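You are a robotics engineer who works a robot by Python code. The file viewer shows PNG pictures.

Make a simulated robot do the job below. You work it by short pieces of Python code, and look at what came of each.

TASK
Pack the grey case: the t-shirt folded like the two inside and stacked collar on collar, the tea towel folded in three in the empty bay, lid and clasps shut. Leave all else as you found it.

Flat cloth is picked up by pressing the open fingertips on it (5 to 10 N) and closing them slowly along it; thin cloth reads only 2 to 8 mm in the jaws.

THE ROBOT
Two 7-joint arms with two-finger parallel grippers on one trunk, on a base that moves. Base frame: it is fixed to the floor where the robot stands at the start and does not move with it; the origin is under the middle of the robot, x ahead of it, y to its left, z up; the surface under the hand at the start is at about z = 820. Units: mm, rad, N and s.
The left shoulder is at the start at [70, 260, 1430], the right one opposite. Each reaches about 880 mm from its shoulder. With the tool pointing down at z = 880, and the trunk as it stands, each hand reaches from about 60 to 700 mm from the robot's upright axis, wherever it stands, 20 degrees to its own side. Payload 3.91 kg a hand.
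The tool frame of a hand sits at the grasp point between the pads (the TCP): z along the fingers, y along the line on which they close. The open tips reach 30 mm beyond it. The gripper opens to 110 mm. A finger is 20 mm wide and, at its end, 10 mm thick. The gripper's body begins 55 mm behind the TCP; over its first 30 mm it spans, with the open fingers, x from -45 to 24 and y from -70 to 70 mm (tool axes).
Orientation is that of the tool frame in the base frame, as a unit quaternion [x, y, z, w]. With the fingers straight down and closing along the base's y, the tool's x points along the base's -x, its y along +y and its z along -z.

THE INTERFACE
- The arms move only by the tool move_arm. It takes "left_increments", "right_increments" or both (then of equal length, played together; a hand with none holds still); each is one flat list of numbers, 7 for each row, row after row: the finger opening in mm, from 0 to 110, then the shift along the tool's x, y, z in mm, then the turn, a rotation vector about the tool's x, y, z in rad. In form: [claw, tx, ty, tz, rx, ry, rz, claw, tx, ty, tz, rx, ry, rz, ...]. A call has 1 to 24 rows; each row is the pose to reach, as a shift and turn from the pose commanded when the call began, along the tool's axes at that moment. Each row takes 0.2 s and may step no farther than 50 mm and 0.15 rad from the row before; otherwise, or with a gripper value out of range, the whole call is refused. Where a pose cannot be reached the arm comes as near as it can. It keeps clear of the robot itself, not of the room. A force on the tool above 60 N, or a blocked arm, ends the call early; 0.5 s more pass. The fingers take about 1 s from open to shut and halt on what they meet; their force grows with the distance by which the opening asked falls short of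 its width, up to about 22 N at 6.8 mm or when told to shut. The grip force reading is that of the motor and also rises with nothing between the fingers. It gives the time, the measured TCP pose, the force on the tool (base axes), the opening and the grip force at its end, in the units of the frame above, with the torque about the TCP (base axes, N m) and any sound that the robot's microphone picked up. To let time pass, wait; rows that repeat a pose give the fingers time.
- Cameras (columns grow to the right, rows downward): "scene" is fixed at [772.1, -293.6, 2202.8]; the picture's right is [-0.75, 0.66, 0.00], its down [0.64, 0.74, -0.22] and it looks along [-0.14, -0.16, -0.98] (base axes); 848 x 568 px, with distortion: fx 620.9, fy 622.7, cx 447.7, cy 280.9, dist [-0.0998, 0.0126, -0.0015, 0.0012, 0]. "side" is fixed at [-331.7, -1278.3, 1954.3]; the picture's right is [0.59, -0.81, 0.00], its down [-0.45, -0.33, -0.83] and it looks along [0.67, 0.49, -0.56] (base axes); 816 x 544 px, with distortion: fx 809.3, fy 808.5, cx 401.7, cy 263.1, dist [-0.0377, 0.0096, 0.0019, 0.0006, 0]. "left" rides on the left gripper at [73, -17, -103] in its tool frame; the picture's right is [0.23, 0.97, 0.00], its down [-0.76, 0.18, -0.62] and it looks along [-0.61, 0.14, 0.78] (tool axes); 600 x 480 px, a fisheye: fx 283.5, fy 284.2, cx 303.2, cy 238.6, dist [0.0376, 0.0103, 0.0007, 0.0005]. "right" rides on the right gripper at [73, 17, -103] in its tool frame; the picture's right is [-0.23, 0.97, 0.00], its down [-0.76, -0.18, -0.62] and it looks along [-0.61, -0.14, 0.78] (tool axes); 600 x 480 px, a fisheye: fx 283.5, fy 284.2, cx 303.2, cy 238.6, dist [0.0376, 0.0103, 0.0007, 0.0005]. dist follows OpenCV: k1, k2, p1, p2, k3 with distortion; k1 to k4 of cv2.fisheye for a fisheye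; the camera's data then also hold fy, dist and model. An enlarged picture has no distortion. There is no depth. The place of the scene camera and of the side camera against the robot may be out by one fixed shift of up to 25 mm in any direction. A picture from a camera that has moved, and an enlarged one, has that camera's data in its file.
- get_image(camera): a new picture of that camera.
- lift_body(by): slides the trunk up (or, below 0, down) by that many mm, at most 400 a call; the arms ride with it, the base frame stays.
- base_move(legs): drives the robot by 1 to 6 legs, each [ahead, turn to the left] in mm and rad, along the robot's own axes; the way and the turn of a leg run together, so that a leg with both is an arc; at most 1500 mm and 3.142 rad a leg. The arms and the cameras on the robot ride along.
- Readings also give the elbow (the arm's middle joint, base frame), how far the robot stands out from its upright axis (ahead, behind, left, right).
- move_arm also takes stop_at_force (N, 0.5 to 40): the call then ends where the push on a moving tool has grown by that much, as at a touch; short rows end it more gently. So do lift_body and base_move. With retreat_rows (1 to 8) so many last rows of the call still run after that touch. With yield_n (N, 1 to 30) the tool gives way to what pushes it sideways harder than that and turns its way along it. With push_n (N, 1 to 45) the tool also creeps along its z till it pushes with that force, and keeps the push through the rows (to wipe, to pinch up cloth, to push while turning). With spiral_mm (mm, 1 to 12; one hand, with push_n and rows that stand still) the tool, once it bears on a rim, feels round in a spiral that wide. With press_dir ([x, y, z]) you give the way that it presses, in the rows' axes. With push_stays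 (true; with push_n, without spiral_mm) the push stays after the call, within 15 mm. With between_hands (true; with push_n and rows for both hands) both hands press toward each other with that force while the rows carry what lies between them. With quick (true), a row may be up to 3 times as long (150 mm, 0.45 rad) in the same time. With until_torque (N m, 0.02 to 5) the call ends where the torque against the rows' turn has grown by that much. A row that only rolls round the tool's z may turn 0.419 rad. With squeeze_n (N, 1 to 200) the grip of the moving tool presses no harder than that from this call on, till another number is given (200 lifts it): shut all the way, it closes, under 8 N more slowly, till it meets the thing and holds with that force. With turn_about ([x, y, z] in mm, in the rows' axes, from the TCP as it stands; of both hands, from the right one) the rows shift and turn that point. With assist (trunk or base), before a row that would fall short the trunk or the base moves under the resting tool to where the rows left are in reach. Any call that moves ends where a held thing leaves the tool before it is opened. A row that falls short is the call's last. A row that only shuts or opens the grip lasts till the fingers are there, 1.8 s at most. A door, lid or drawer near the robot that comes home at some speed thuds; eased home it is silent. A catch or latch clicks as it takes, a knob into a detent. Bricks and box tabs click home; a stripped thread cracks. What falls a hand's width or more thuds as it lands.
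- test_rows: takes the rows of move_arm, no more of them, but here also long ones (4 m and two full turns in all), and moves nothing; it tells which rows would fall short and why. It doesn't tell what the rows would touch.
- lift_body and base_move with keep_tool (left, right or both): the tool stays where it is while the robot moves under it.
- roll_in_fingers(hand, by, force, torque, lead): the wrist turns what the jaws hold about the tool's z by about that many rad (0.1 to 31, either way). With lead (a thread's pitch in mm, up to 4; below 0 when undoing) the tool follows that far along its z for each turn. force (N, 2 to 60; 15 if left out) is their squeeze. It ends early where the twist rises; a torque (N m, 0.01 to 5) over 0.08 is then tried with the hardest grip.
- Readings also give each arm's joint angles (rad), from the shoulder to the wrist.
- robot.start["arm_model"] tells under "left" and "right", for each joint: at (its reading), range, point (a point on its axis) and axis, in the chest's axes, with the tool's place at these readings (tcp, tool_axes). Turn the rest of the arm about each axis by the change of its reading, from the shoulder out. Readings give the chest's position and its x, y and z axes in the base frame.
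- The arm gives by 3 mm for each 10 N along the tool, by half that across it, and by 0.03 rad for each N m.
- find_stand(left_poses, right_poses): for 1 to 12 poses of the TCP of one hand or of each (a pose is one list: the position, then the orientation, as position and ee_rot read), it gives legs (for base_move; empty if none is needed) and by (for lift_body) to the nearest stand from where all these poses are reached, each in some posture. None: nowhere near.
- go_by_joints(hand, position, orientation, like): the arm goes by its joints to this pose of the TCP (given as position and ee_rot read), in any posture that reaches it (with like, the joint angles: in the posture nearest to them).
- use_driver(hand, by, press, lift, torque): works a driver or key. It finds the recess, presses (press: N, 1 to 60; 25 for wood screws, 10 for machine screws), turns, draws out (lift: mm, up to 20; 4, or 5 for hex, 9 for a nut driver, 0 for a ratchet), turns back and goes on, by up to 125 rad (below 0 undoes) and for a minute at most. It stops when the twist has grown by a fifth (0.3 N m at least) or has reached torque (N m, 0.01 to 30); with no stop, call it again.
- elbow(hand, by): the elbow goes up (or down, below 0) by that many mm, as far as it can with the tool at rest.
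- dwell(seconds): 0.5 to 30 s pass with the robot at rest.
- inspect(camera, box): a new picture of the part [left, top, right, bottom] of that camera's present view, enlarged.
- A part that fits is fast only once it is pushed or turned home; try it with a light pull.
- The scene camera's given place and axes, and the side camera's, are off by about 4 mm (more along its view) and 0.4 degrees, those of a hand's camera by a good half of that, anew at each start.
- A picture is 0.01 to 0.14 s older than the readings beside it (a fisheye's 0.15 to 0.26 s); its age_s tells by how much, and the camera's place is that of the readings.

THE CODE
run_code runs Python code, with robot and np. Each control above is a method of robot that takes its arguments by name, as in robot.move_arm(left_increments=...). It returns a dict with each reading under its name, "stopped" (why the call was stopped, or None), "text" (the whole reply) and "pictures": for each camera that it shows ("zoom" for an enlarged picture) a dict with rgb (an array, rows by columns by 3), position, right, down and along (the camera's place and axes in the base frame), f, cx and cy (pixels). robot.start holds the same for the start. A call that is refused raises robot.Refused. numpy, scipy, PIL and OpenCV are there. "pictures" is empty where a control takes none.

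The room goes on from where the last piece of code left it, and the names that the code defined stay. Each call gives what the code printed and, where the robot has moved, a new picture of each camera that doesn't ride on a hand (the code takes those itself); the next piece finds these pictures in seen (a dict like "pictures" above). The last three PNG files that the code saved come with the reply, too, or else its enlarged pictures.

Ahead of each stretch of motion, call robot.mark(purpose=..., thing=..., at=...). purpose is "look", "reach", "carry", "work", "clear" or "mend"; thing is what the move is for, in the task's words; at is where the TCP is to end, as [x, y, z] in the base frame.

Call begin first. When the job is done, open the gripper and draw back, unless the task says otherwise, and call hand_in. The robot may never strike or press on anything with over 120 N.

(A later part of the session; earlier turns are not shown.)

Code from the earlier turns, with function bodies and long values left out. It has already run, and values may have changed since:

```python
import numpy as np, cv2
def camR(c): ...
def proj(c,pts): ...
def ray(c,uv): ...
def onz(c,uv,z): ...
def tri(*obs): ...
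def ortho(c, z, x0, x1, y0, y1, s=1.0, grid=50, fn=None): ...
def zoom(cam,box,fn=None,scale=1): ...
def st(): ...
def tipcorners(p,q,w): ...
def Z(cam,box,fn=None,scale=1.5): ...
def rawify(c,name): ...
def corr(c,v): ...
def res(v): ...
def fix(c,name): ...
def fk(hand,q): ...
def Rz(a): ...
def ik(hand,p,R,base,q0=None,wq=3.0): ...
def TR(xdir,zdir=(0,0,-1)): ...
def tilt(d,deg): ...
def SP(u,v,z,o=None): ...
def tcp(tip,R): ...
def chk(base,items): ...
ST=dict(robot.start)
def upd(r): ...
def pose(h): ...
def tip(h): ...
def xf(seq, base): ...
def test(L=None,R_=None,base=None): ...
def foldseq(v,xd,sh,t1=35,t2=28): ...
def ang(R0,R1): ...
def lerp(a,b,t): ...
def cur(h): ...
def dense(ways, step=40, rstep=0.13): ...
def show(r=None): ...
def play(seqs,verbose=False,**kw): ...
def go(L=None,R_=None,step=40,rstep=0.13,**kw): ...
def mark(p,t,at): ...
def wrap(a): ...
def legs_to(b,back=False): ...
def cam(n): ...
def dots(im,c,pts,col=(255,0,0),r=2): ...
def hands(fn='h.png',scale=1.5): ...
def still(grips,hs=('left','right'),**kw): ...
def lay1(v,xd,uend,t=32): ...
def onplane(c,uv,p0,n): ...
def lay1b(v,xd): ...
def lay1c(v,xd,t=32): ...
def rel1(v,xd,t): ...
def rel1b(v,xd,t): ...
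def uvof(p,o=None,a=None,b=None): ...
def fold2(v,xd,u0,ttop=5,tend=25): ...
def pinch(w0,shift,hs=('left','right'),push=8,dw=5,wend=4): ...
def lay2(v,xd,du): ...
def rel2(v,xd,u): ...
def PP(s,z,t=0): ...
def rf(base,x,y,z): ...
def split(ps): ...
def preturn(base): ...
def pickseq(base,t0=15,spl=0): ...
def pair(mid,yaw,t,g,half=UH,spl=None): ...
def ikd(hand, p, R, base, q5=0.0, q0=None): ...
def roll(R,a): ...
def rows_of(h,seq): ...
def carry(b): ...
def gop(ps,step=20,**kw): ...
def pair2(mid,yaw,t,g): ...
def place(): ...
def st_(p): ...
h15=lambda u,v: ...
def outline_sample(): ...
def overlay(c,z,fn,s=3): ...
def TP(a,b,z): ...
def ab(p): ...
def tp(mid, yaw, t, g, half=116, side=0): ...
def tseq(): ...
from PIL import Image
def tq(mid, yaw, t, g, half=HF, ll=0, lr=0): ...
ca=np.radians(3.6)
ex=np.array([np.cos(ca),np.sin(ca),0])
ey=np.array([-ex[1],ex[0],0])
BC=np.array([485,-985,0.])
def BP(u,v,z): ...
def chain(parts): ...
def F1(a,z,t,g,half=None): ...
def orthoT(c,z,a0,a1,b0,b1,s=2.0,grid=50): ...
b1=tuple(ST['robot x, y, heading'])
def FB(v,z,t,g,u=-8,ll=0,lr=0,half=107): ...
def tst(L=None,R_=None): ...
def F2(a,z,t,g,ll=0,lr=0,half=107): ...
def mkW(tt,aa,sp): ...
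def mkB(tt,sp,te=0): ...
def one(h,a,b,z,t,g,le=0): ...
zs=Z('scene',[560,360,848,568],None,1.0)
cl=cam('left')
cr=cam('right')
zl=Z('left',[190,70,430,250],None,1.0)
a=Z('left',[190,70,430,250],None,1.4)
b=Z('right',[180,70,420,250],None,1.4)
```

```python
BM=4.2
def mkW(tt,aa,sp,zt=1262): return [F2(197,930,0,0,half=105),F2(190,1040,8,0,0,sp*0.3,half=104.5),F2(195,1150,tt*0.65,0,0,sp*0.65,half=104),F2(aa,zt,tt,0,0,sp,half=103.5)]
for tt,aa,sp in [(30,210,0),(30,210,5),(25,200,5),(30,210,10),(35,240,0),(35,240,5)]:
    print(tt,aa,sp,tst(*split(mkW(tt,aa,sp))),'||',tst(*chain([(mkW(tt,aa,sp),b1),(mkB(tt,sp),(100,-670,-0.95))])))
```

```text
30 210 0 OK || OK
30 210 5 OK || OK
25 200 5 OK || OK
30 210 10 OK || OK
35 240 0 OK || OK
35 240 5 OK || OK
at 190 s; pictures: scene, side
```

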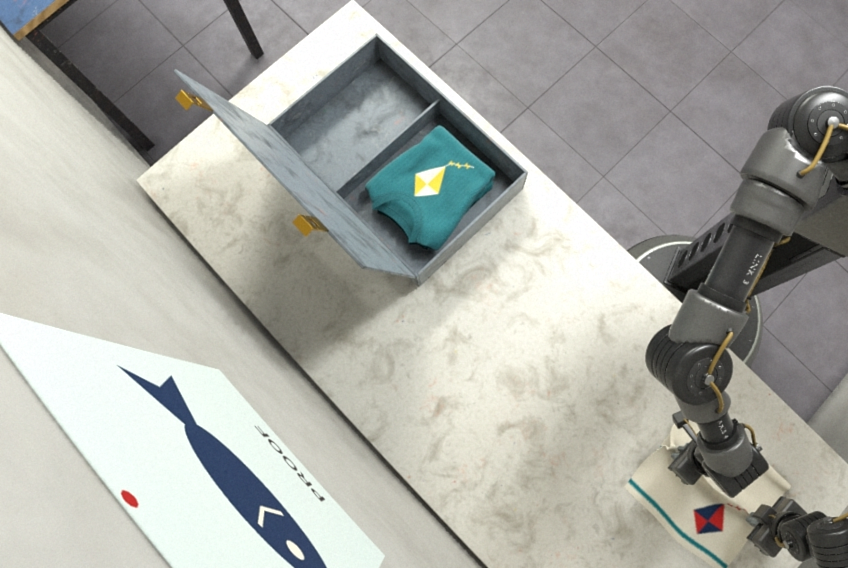

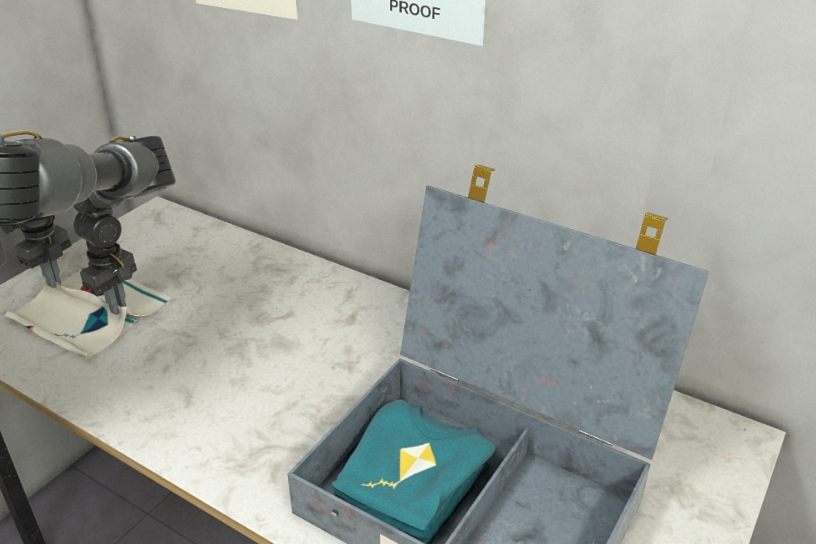

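```python
w=[F2(199,930,0,0,half=105),F2(192,1040,8,0,half=104.8),F2(197,1150,19,0,half=104.6),F2(212,1258,29,0,half=104.5)]
mark('carry','tea towel',tcp(TP(212,BM,1258),w[-1][0][1]))
gop(w,step=26); show(); cl,cr=hands()
zd=Z('side',[0,20,330,380],'z2.png',1.4)
```

```text
left: tip [ 441.9  268.5 1257.2] z [ 0.48  0.04 -0.88] F [ 0.6  0.9 -0.2] w 2.4 gf 22.1 q [ 1.95  0.42 -1.78  1.98 -1.22 -0.18  1.24] elb [179.0, 451.0, 1556.0]
right: tip [ 459.1   60.1 1257.6] z [ 0.48  0.04 -0.88] F [-0.3 -0.3  0.1] w 9.2 gf 18.2 q [ 2.23  0.   -2.04  2.08 -1.21  0.01  2.31] elb [401.0, -128.0, 1649.0]
base [-36.5, -62.1, 0.411] chest z 1428.4 t 194.8 stopped None
at 196 s; pictures: scene, side, h.png, z2.png
```

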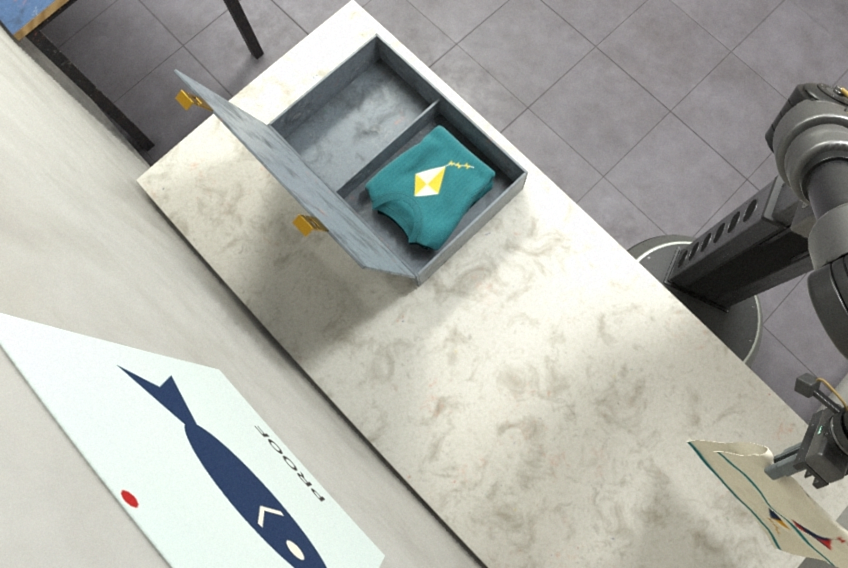

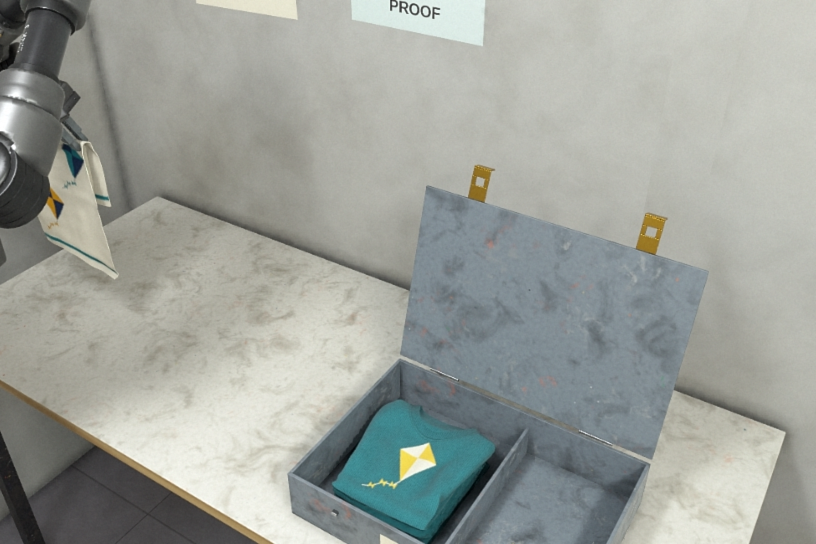

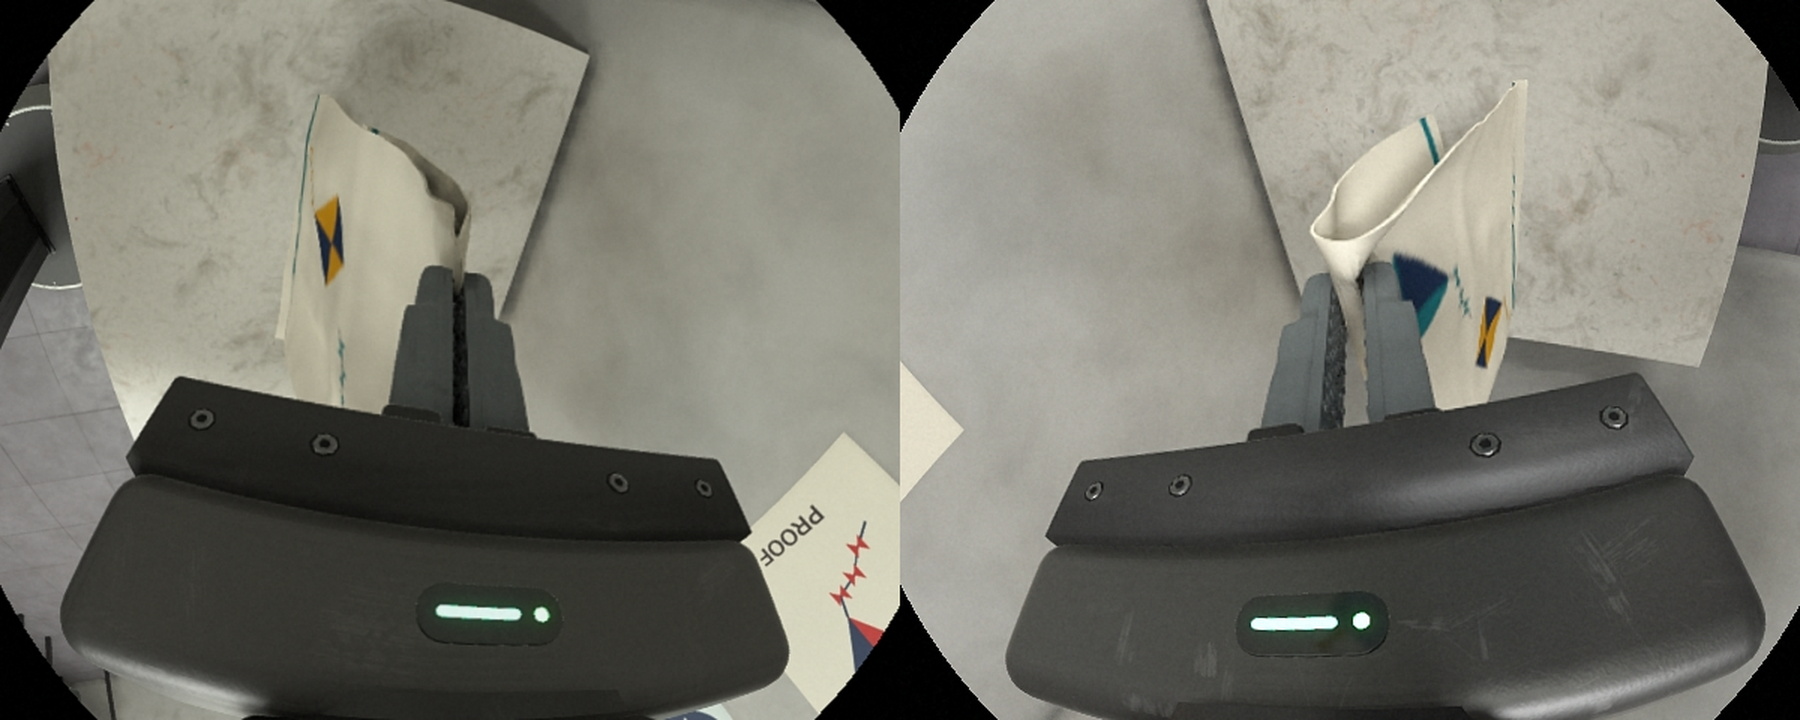

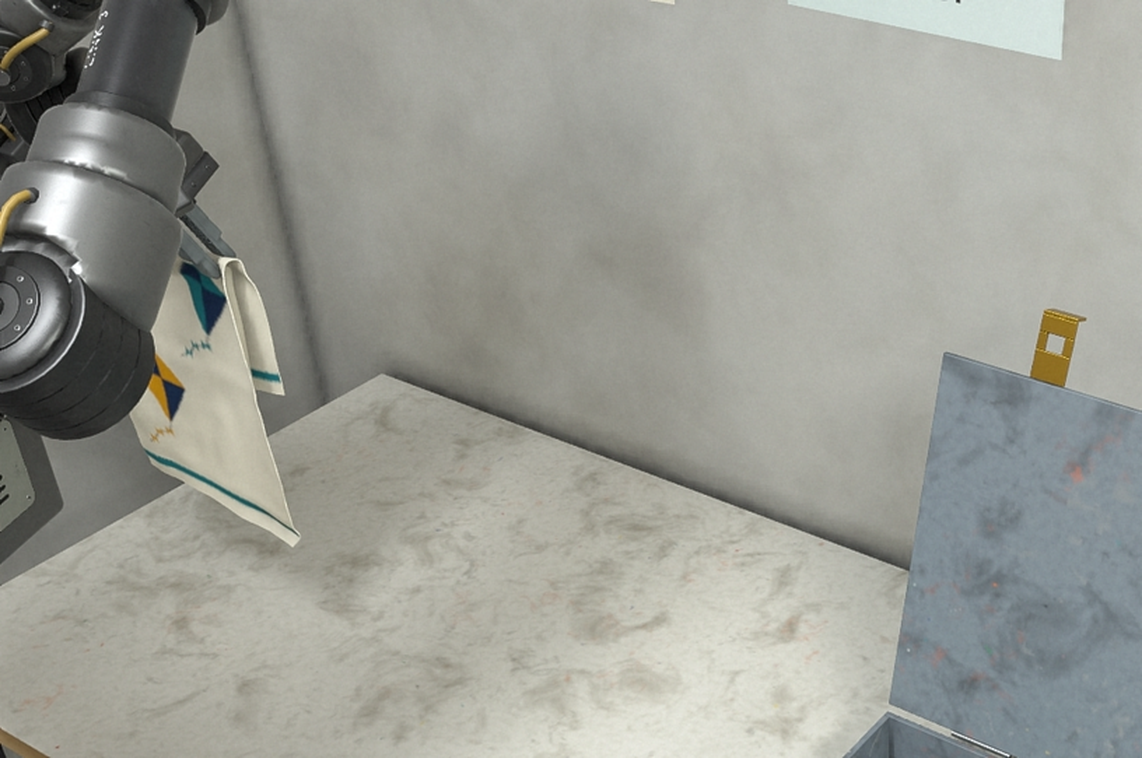

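```python
sc=cam('scene'); zs=Z('scene',[660,400,848,568],'z1.png',1.2)
print('long R',tri((zd,(294,546)),(cr,h15(627,80))), tri((zd,(294,546)),(sc,(688,441))))
print('short R',tri((zd,(284,394)),(cr,h15(533,114))))
print('long R from left cam',tri((zd,(294,546)),(cl,h15(276,337))))
print('long L',tri((cl,h15(320,95)),(zd,(150,463))))
print(ab(tip('left')),ab(tip('right')))
```

```text
long R (array([440. ,  20.9, 965.7]), [0.7, 0.7]) (array([443.5,  27.5, 960.5]), [0.5, 0.5])
short R (array([ 470.1,   23.7, 1129.2]), [0.9, 0.9])
long R from left cam (array([443.6,  27.4, 961.2]), [0.7, 0.7])
long L (array([455.3, 296.6, 954.5]), [0.4, 0.4])
(213.3, 108.8) (213.8, -100.4)
at 196 s; pictures: z1.png
```

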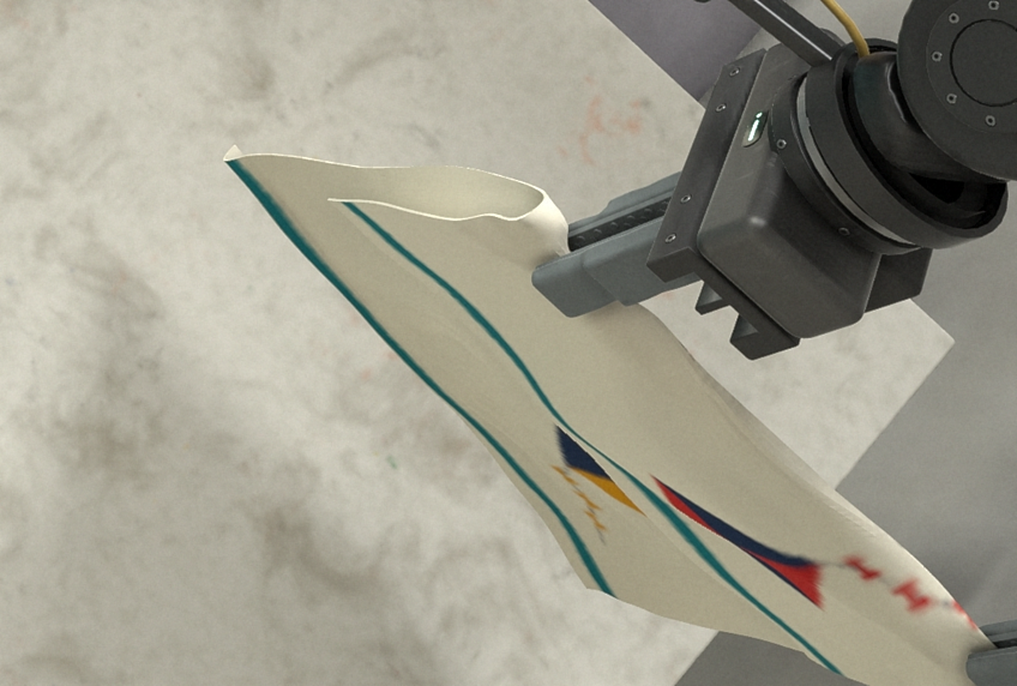

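```python
def FB(v,z,t,g,u=-8,ll=0,lr=0,half=104.5): return tq(BP(u,v,z),ca-np.pi/2,t,g,half=half,ll=ll,lr=lr)
def mkB2(te=0): return [FB(-60,1256,29,0),FB(-88,1150,17,0),FB(0,1045,10,0),FB(92,965,4,0,ll=3),FB(10,905,0,0,ll=10,lr=3),FB(-62,845,te,0,ll=15,lr=5),FB(-75,870,te,30,ll=15,lr=5),FB(-60,980,0,30,ll=10,lr=5)]
for b2 in [(75,-680,-0.9),(60,-680,-0.9),(75,-710,-0.9),(75,-650,-0.9),(75,-680,-0.8),(75,-680,-1.0),(75,-710,-0.8),(75,-710,-1.0),(75,-740,-0.9)]:
    print(b2,tst(*chain([(mkB2(-8),b2)])))
```

```text
(75, -680, -0.9) OK
(60, -680, -0.9) left hand  row 6, 7 (row 6: joint 3 at its end ; short by 5.0 mm and 0.0 
(75, -710, -0.9) right hand  row 1 (row 1: the arm would meet the robot's body; short by 18.0 mm and 0.035 
(75, -650, -0.9) left hand  row 6, 7 (row 6: joint 3 at its end ; short by 20.0 mm and 0.035 
(75, -680, -0.8) left hand  row 6, 7 (row 6: joint 3 at its end ; short by 20.0 mm and 0.035 
(75, -680, -1.0) right hand  row 1, 4 (row 1: the arm would meet the robot's body; short by 21.0 mm and 0.035 
(75, -710, -0.8) OK
(75, -710, -1.0) right hand  row 1, 4 (row 1: the arm would meet the robot's body; short by 52.0 mm and 0.07 
(75, -740, -0.9) right hand  row 1, 4 (row 1: the arm would meet the robot's body; short by 36.0 mm and 0.07
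at 196 s; pictures: scene, side
```

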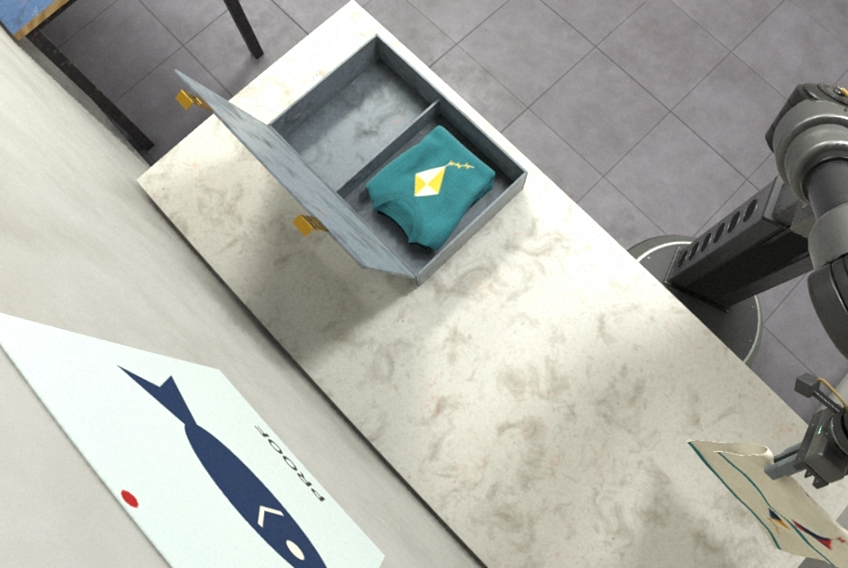

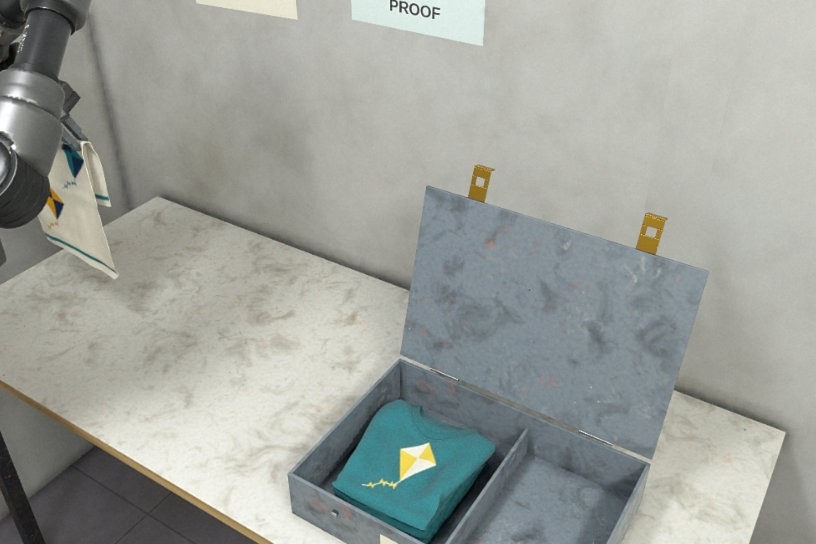

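```python
def mkB3(te,dz): return [FB(-78,1256,29,0),FB(-85,1135+dz,24,0),FB(0,1045+dz,14,0),FB(92,965+dz,8,0,ll=3),FB(10,905+dz,0,0,ll=10,lr=3),FB(-62,845+dz,te,0,ll=15,lr=5),FB(-75,870+dz,te,30,ll=15,lr=5),FB(-60,980+dz,0,30,ll=10,lr=5)]
for b2 in [(75,-660,-0.85),(55,-660,-0.85),(95,-660,-0.85),(75,-690,-0.85),(75,-630,-0.85),(75,-660,-0.75),(75,-660,-0.95),(75,-630,-0.95),(75,-690,-0.75)]:
    print(b2,tst(*chain([(mkB3(-12,100),b2)])))
```

```text
(75, -660, -0.85) left hand  row 6, 7 (row 6: joint 3 at its end ; short by 5.0 mm and 0.017 
(55, -660, -0.85) left hand  row 6, 7 (row 6: joint 3 at its end ; short by 9.0 mm and 0.017 
(95, -660, -0.85) left hand  row 7 (row 7: joint 3 at its end ; short by 19.0 mm and 0.0 
(75, -690, -0.85) OK
(75, -630, -0.85) left hand  row 6, 7, 8 (row 6: joint 3 at its end ; short by 23.0 mm and 0.052 
(75, -660, -0.75) left hand  row 6, 7 (row 6: joint 2, 3 at its end ; short by 22.0 mm and 0.052 
(75, -660, -0.95) OK
(75, -630, -0.95) left hand  row 6, 7 (row 6: joint 3 at its end ; short by 6.0 mm and 0.017 
(75, -690, -0.75) left hand  row 6, 7 (row 6: joint 2, 3 at its end ; short by 5.0 mm and 0.017
at 196 s; pictures: scene, side
```

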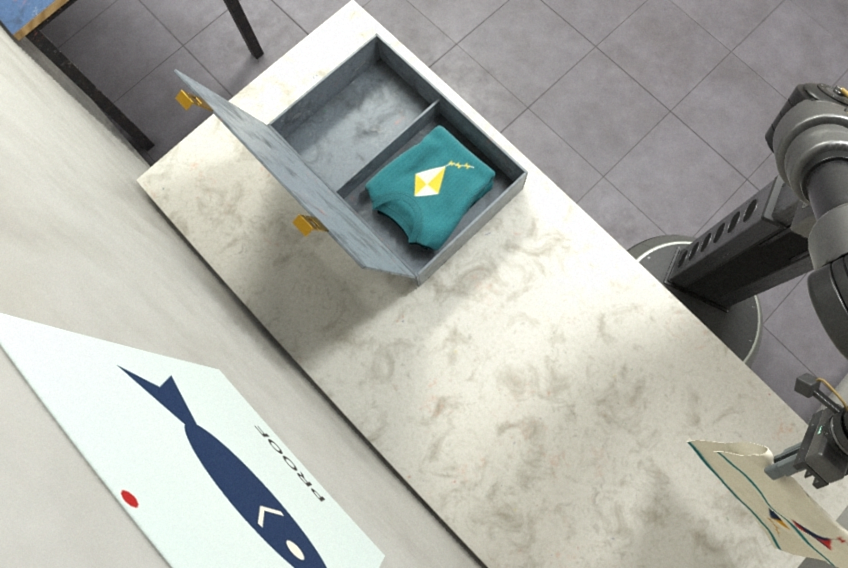

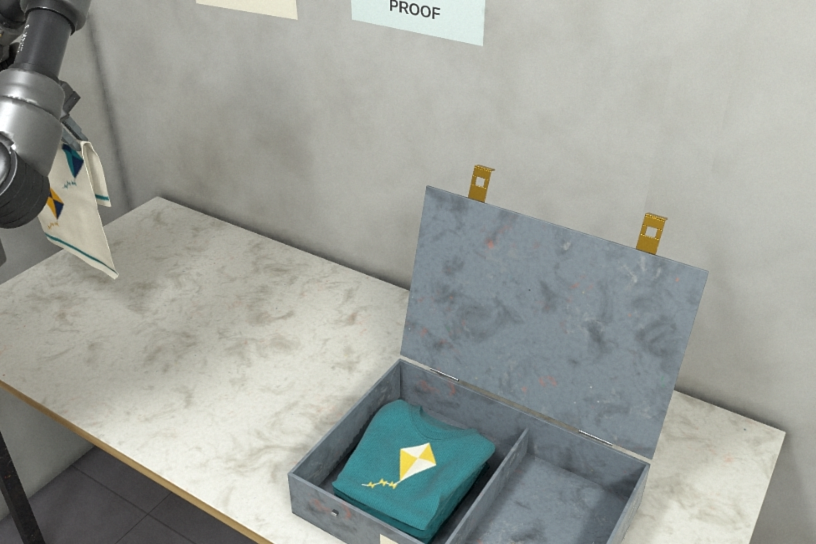

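```python
b2=(80,-680,-0.92)
mark('carry','tea towel',tcp(BP(-10,-48,865),np.diag([-1.,1,-1])))
lg=legs_to(b2); print(lg)
r=upd(robot.base_move(legs=[[0,lg[0][1]-0.035]])); print(ST['robot x, y, heading'],r['stopped'])
if not r['stopped']:
    x,y,h=ST['robot x, y, heading']; d=np.array([b2[0]-x,b2[1]-y]); c=np.arctan2(d[1],d[0]); dl=float(2*wrap(c-h))
    n=float(np.linalg.norm(d)); n*= (dl/2)/np.sin(dl/2) if abs(dl)>1e-4 else 1
    lg=[[n,dl],[0,float(wrap(b2[2]-h-dl))]]; print(lg)
    r=upd(robot.base_move(legs=lg))
show(); cl,cr=hands()
```

```text
[[0, -1.7954421148658561], [628.7866569831137, 0], [0, 0.46444211486585596]]
[-37.9, -64.7, -1.424] None
[[np.float64(626.6826575783841), 0.08504554911360174], [0, 0.41895445088639827]]
left: tip [  515.7 -1069.6  1257.7] z [ 0.15 -0.46 -0.88] F [ 1.  -0.3 -0.7] w 2.4 gf 22.5 q [ 1.95  0.43 -1.78  1.99 -1.22 -0.17  1.23] elb [633.0, -769.0, 1555.0]
right: tip [  317.2 -1135.5  1257.3] z [ 0.15 -0.45 -0.88] F [-0.3 -0.2  0.6] w 9.2 gf 18.2 q [ 2.23  0.   -2.04  2.08 -1.22  0.01  2.31] elb [121.0, -1123.0, 1648.0]
base [80.6, -676.4, -0.925] chest z 1428.4 t 206.1 stopped None
at 206 s; pictures: scene, side, h.png
```

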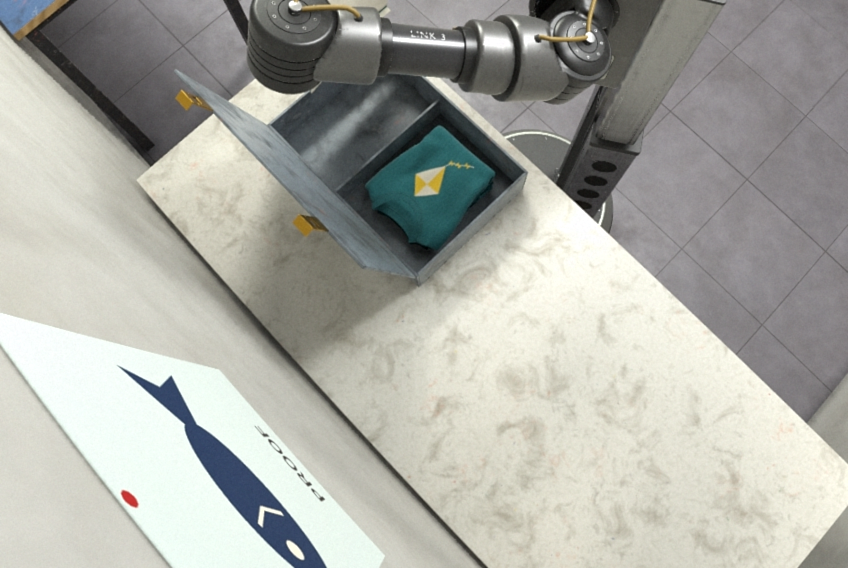

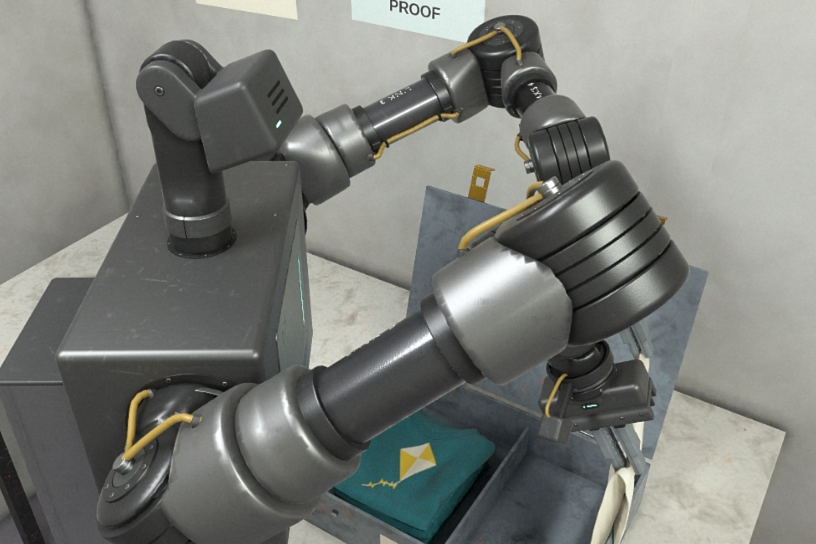

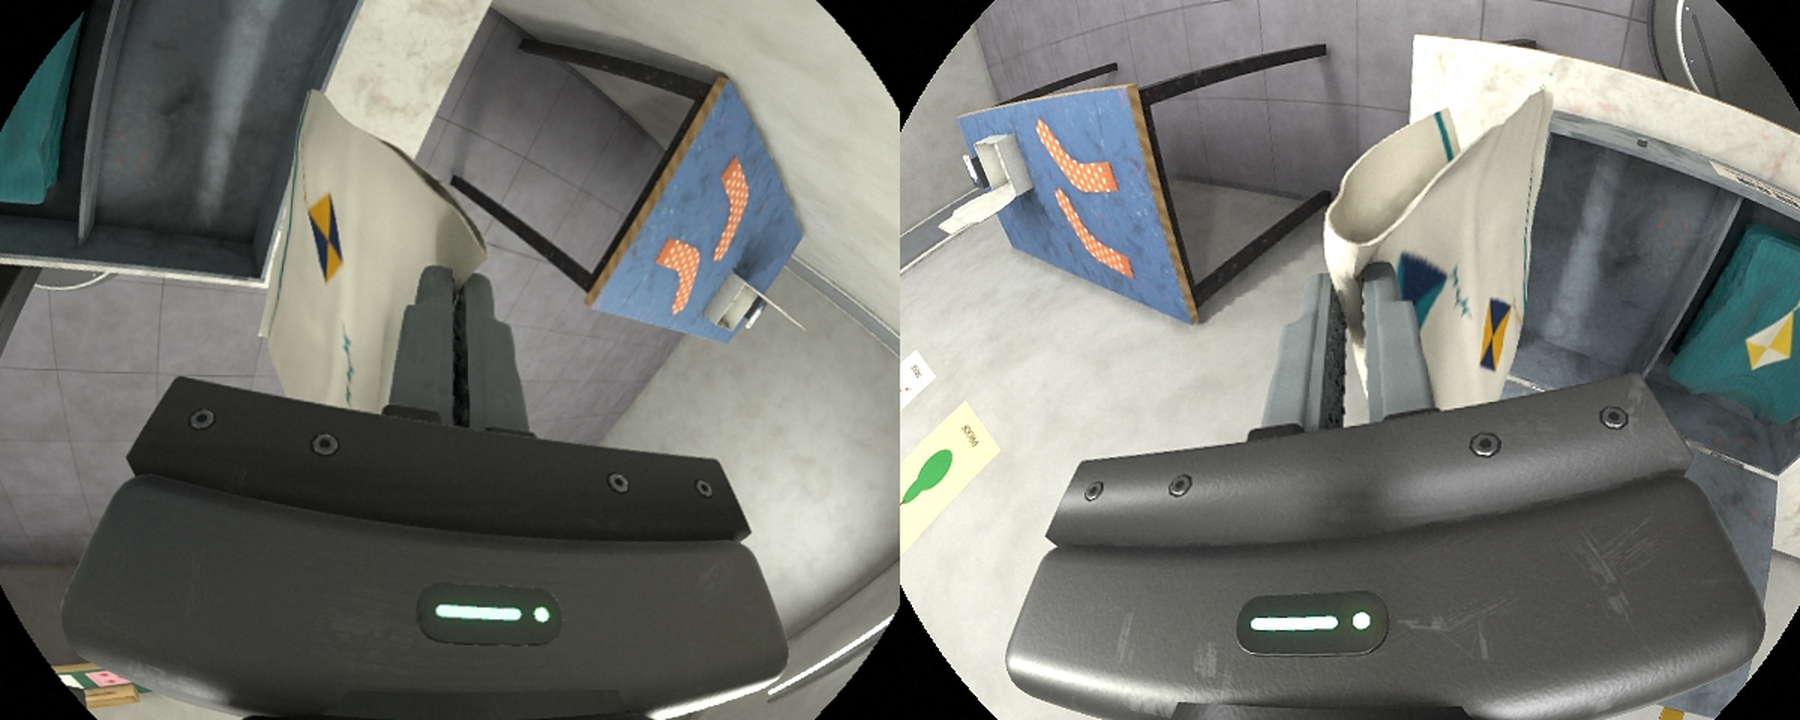

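```python
U0=-10
def FB(v,z,t,g,u=U0,ll=0,lr=0,half=104.5): return tq(BP(u,v,z),ca-np.pi/2,t,g,half=half,ll=ll,lr=lr)
wA=[FB(-68,1250,27,0),FB(-72,1190,22,0),FB(-80,1150,18,0)]
wB=[FB(-80,1128,17,0),FB(-30,1090,14,0),FB(55,1046,12,0),FB(85,1006,8,0,ll=2,half=104.2),FB(100,976,5,0,ll=4,half=104)]
wC=[FB(88,961,3,0,ll=5,half=104),FB(60,938,0,0,ll=7,lr=2,half=103.7),FB(0,898,-4,0,ll=10,lr=4,half=103.5),FB(-48,866,-8,0,ll=12,lr=5,half=103.3)]
wD=[FB(-52,872,-8,30,ll=12,lr=5),FB(-62,900,-6,30,ll=12,lr=5),FB(-60,980,0,30,ll=10,lr=5)]
print(tst(*split(wA+wB+wC+wD)))
LA=np.array([635,-587,925.]); LB=np.array([665,-1084,925.]); LT=np.array([721,-582,1256.])
nl=np.cross(LB-LA,LT-LA); nl/=np.linalg.norm(nl); nl*=-np.sign(nl[0]); print(nl)
bs=tuple(ST['robot x, y, heading'])+(ST['chest position'][2],)
q=np.array(ST['left_joint angles'])
for w in wA+wB+wC+wD:
    t,R,g=w[0]; p=tcp(t,R); q,e,pts=ik('left',p,R,bs,q0=q)
    camc=min((p+R@np.array([106,y,z])-LA)@nl for y in(-45,10) for z in(-92,-138))
    print(np.round(t),np.round(q,2),round(e,1),'elbow',np.round(pts[3]),'to lid',round((pts[3]-LA)@nl),'cam',round(camc))
```

```text
OK
[-0.96600368 -0.05831008  0.25186667]
[  584. -1047.  1250.] [ 1.92  0.63 -1.8   1.88 -1.09 -0.04  0.69] 0.0 elbow [ 673. -701. 1532.] to lid 122 cam 78
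[  584. -1051.  1190.] [ 1.83  0.57 -1.86  1.79 -1.07 -0.05  0.64] 0.0 elbow [ 669. -729. 1505.] to lid 121 cam 65
[  584. -1059.  1150.] [ 1.76  0.5  -1.89  1.68 -1.06 -0.04  0.6 ] 0.0 elbow [ 660. -754. 1485.] to lid 126 cam 56
[  584. -1059.  1128.] [ 1.73  0.49 -1.91  1.65 -1.05 -0.05  0.59] 0.0 elbow [ 659. -761. 1473.] to lid 125 cam 51
[  581. -1009.  1090.] [ 1.68  0.56 -1.95  1.77 -1.04 -0.11  0.61] 0.0 elbow [ 673. -738. 1454.] to lid 106 cam 43
[ 576. -924. 1046.] [ 1.61  0.71 -2.01  1.98 -1.01 -0.26  0.63] 0.0 elbow [ 694. -685. 1428.] to lid 76 cam 33
[ 574. -894. 1006.] [ 1.55  0.69 -2.06  1.98 -1.02 -0.32  0.64] 0.0 elbow [ 691. -691. 1406.] to lid 73 cam 29
[ 573. -879.  976.] [ 1.49  0.65 -2.09  1.94 -1.03 -0.36  0.65] 0.0 elbow [ 686. -703. 1388.] to lid 74 cam 28
[ 573. -891.  961.] [ 1.47  0.58 -2.1   1.85 -1.04 -0.34  0.65] 0.0 elbow [ 676. -725. 1379.] to lid 83 cam 27
[ 575. -919.  938.] [ 1.43  0.46 -2.1   1.68 -1.06 -0.29  0.63] 0.0 elbow [ 653. -765. 1364.] to lid 103 cam 27
[ 578. -979.  898.] [ 1.35  0.22 -2.14  1.27 -1.07 -0.15  0.52] 0.0 elbow [ 595. -830. 1332.] to lid 155 cam 25
[  581. -1027.   866.] [ 1.26 -0.04 -2.28  0.73 -1.07  0.1   0.35] 0.0 elbow [ 510. -881. 1293.] to lid 230 cam 22
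[  583. -1031.   872.] [ 1.27 -0.05 -2.28  0.73 -1.07  0.11  0.35] 0.0 elbow [ 509. -883. 1296.] to lid 232 cam 22
[  583. -1041.   900.] [ 1.34 -0.   -2.23  0.86 -1.09  0.06  0.4 ] 0.0 elbow [ 529. -881. 1322.] to lid 220 cam 30
[  583. -1039.   980.] [ 1.51  0.18 -2.12  1.28 -1.11 -0.05  0.55] 0.0 elbow [ 591. -849. 1391.] to lid 176 cam 45
at 208 s; pictures: scene, side
```

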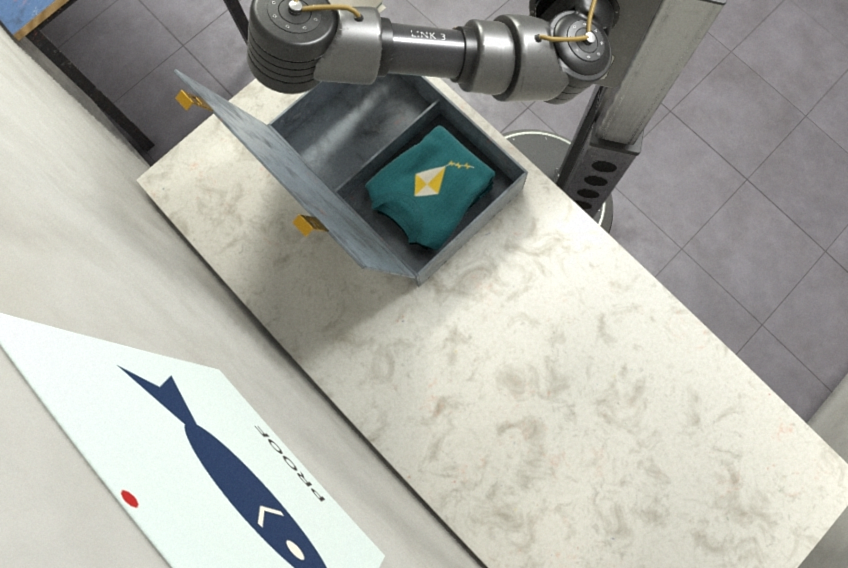

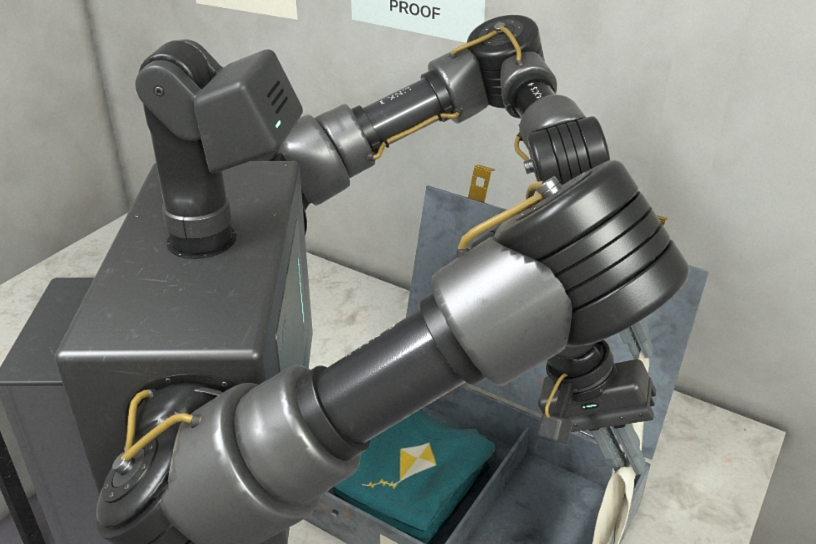

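```python
gop(wA,step=18); show(); cl,cr=hands()
zd=Z('side',[470,330,740,544],'z2.png',1.2)
```

```text
left: tip [  585.1 -1059.6  1149.6] z [ 0.03 -0.31 -0.95] F [ 1.1 -0.2 -0.2] w 2.4 gf 21.6 q [ 1.76  0.52 -1.88  1.7  -1.08 -0.05  0.6 ] elb [662.0, -754.0, 1482.0]
right: tip [  375.8 -1072.   1150.2] z [ 0.02 -0.31 -0.95] F [0.  0.3 0. ] w 9.2 gf 18.6 q [ 2.   -0.24 -2.11  1.74 -1.14  0.13  2.5 ] elb [207.0, -1092.0, 1563.0]
base [80.6, -676.4, -0.925] chest z 1427.9 t 212.0 stopped None
at 213 s; pictures: scene, side, h.png, z2.png
```

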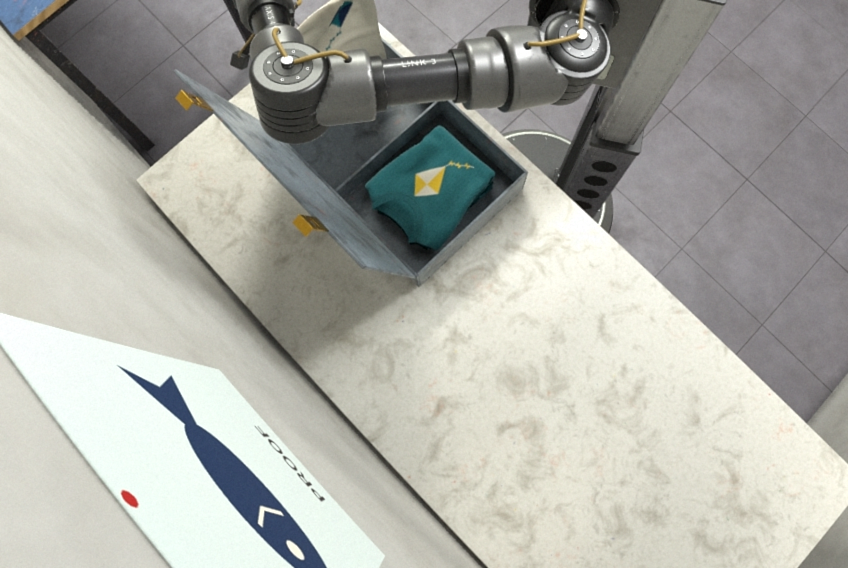

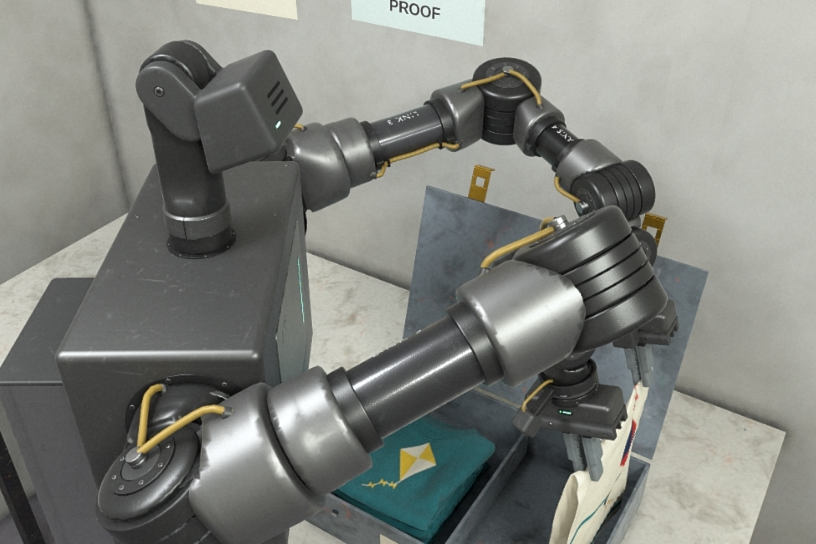

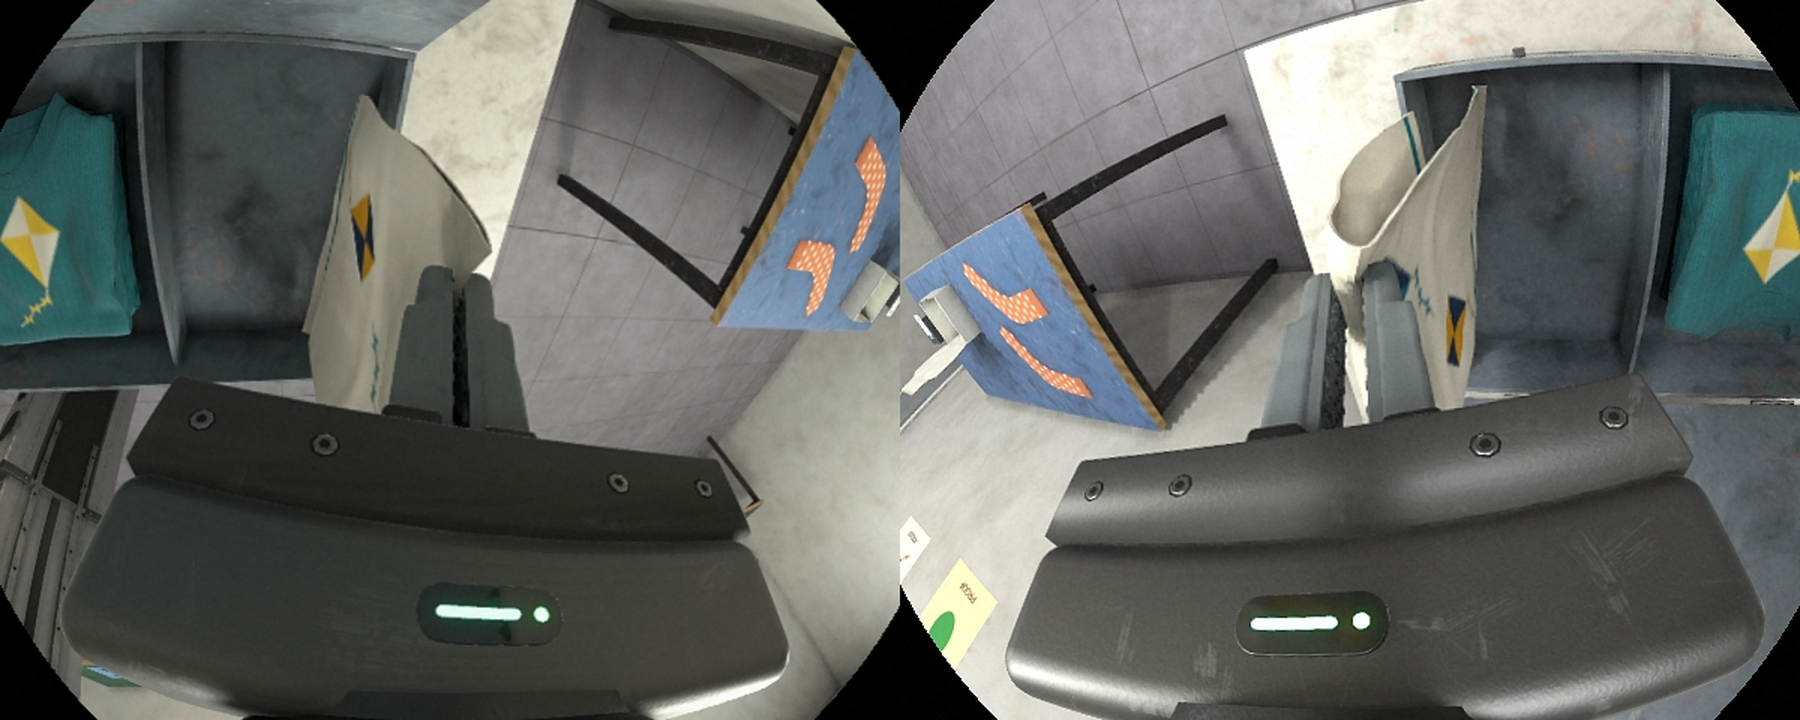

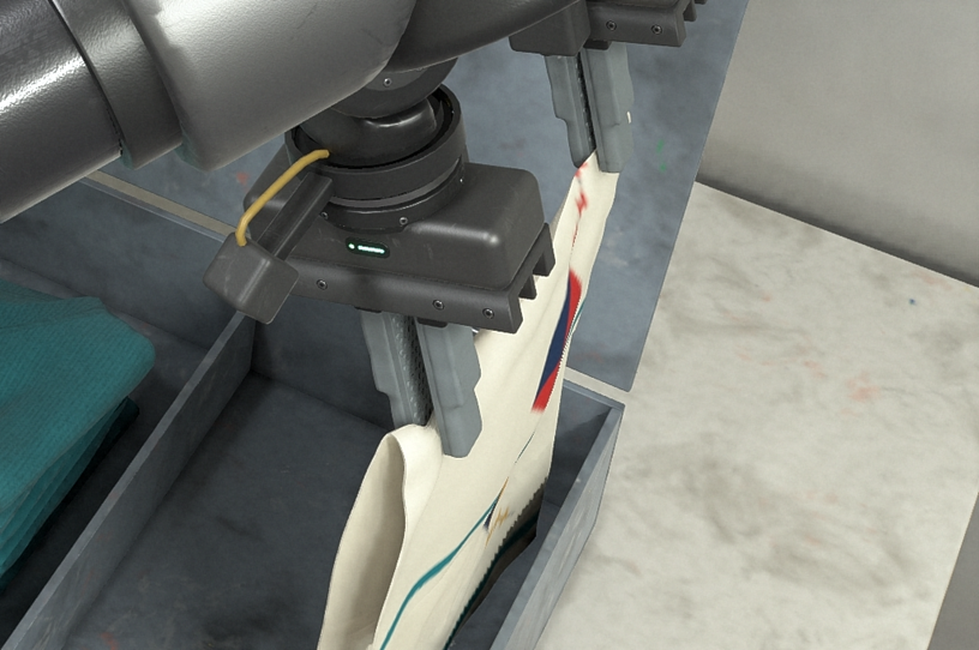

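```python
def uv_(p): p=np.array(p)-BC; return (round(float(p@ex),1),round(float(p@ey),1),round(float(p[2]),1))
p,e=tri((cl,h15(303,331)),(cr,h15(578,87))); print('near corner',uv_(p),e)
p,e=tri((cl,h15(362,95)),(zd,(536,541))); print('far corner',uv_(p),e)
def orthoB(c,z,u0=-200,u1=200,v0=-140,v1=140,s=2.2,grid=50):
    us=np.arange(u1,u0,-1/s); vs=np.arange(v1,v0,-1/s); A,B=np.meshgrid(us,vs,indexing='ij')
    P=BP(0,0,z)+A[...,None]*ex+B[...,None]*ey
    uv=proj(c,P).astype(np.float32); im=cv2.remap(np.ascontiguousarray(c['rgb']),uv[...,0],uv[...,1],cv2.INTER_CUBIC); ov=im.copy()
    for a in range(int(np.ceil(u0/grid))*grid,int(u1)+1,grid): r=int(round((u1-a)*s)); cv2.line(ov,(0,r),(im.shape[1],r),(255,0,0),1)
    for b in range(int(np.ceil(v0/grid))*grid,int(v1)+1,grid): r=int(round((v1-b)*s)); cv2.line(ov,(r,0),(r,im.shape[0]),(255,0,0),1)
    im=cv2.addWeighted(ov,0.3,im,0.7,0)
    for a in range(int(np.ceil(u0/grid))*grid,int(u1)+1,grid): cv2.putText(im,str(a),(2,int((u1-a)*s)-2),0,0.45,(255,60,60),1)
    for b in range(int(np.ceil(v0/grid))*grid,int(v1)+1,grid): cv2.putText(im,str(b),(int((v1-b)*s)+2,12),0,0.45,(255,60,60),1)
    return im
Image.fromarray(np.hstack([orthoB(cl,826),orthoB(cr,826),orthoB(cr,920)])).save('o.png')
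```

```text
near corner (-148.1, -44.8, 846.4) [2.8, 2.8]
far corner (126.6, -84.9, 835.0) [3.5, 3.5]
at 213 s; pictures: o.png
```

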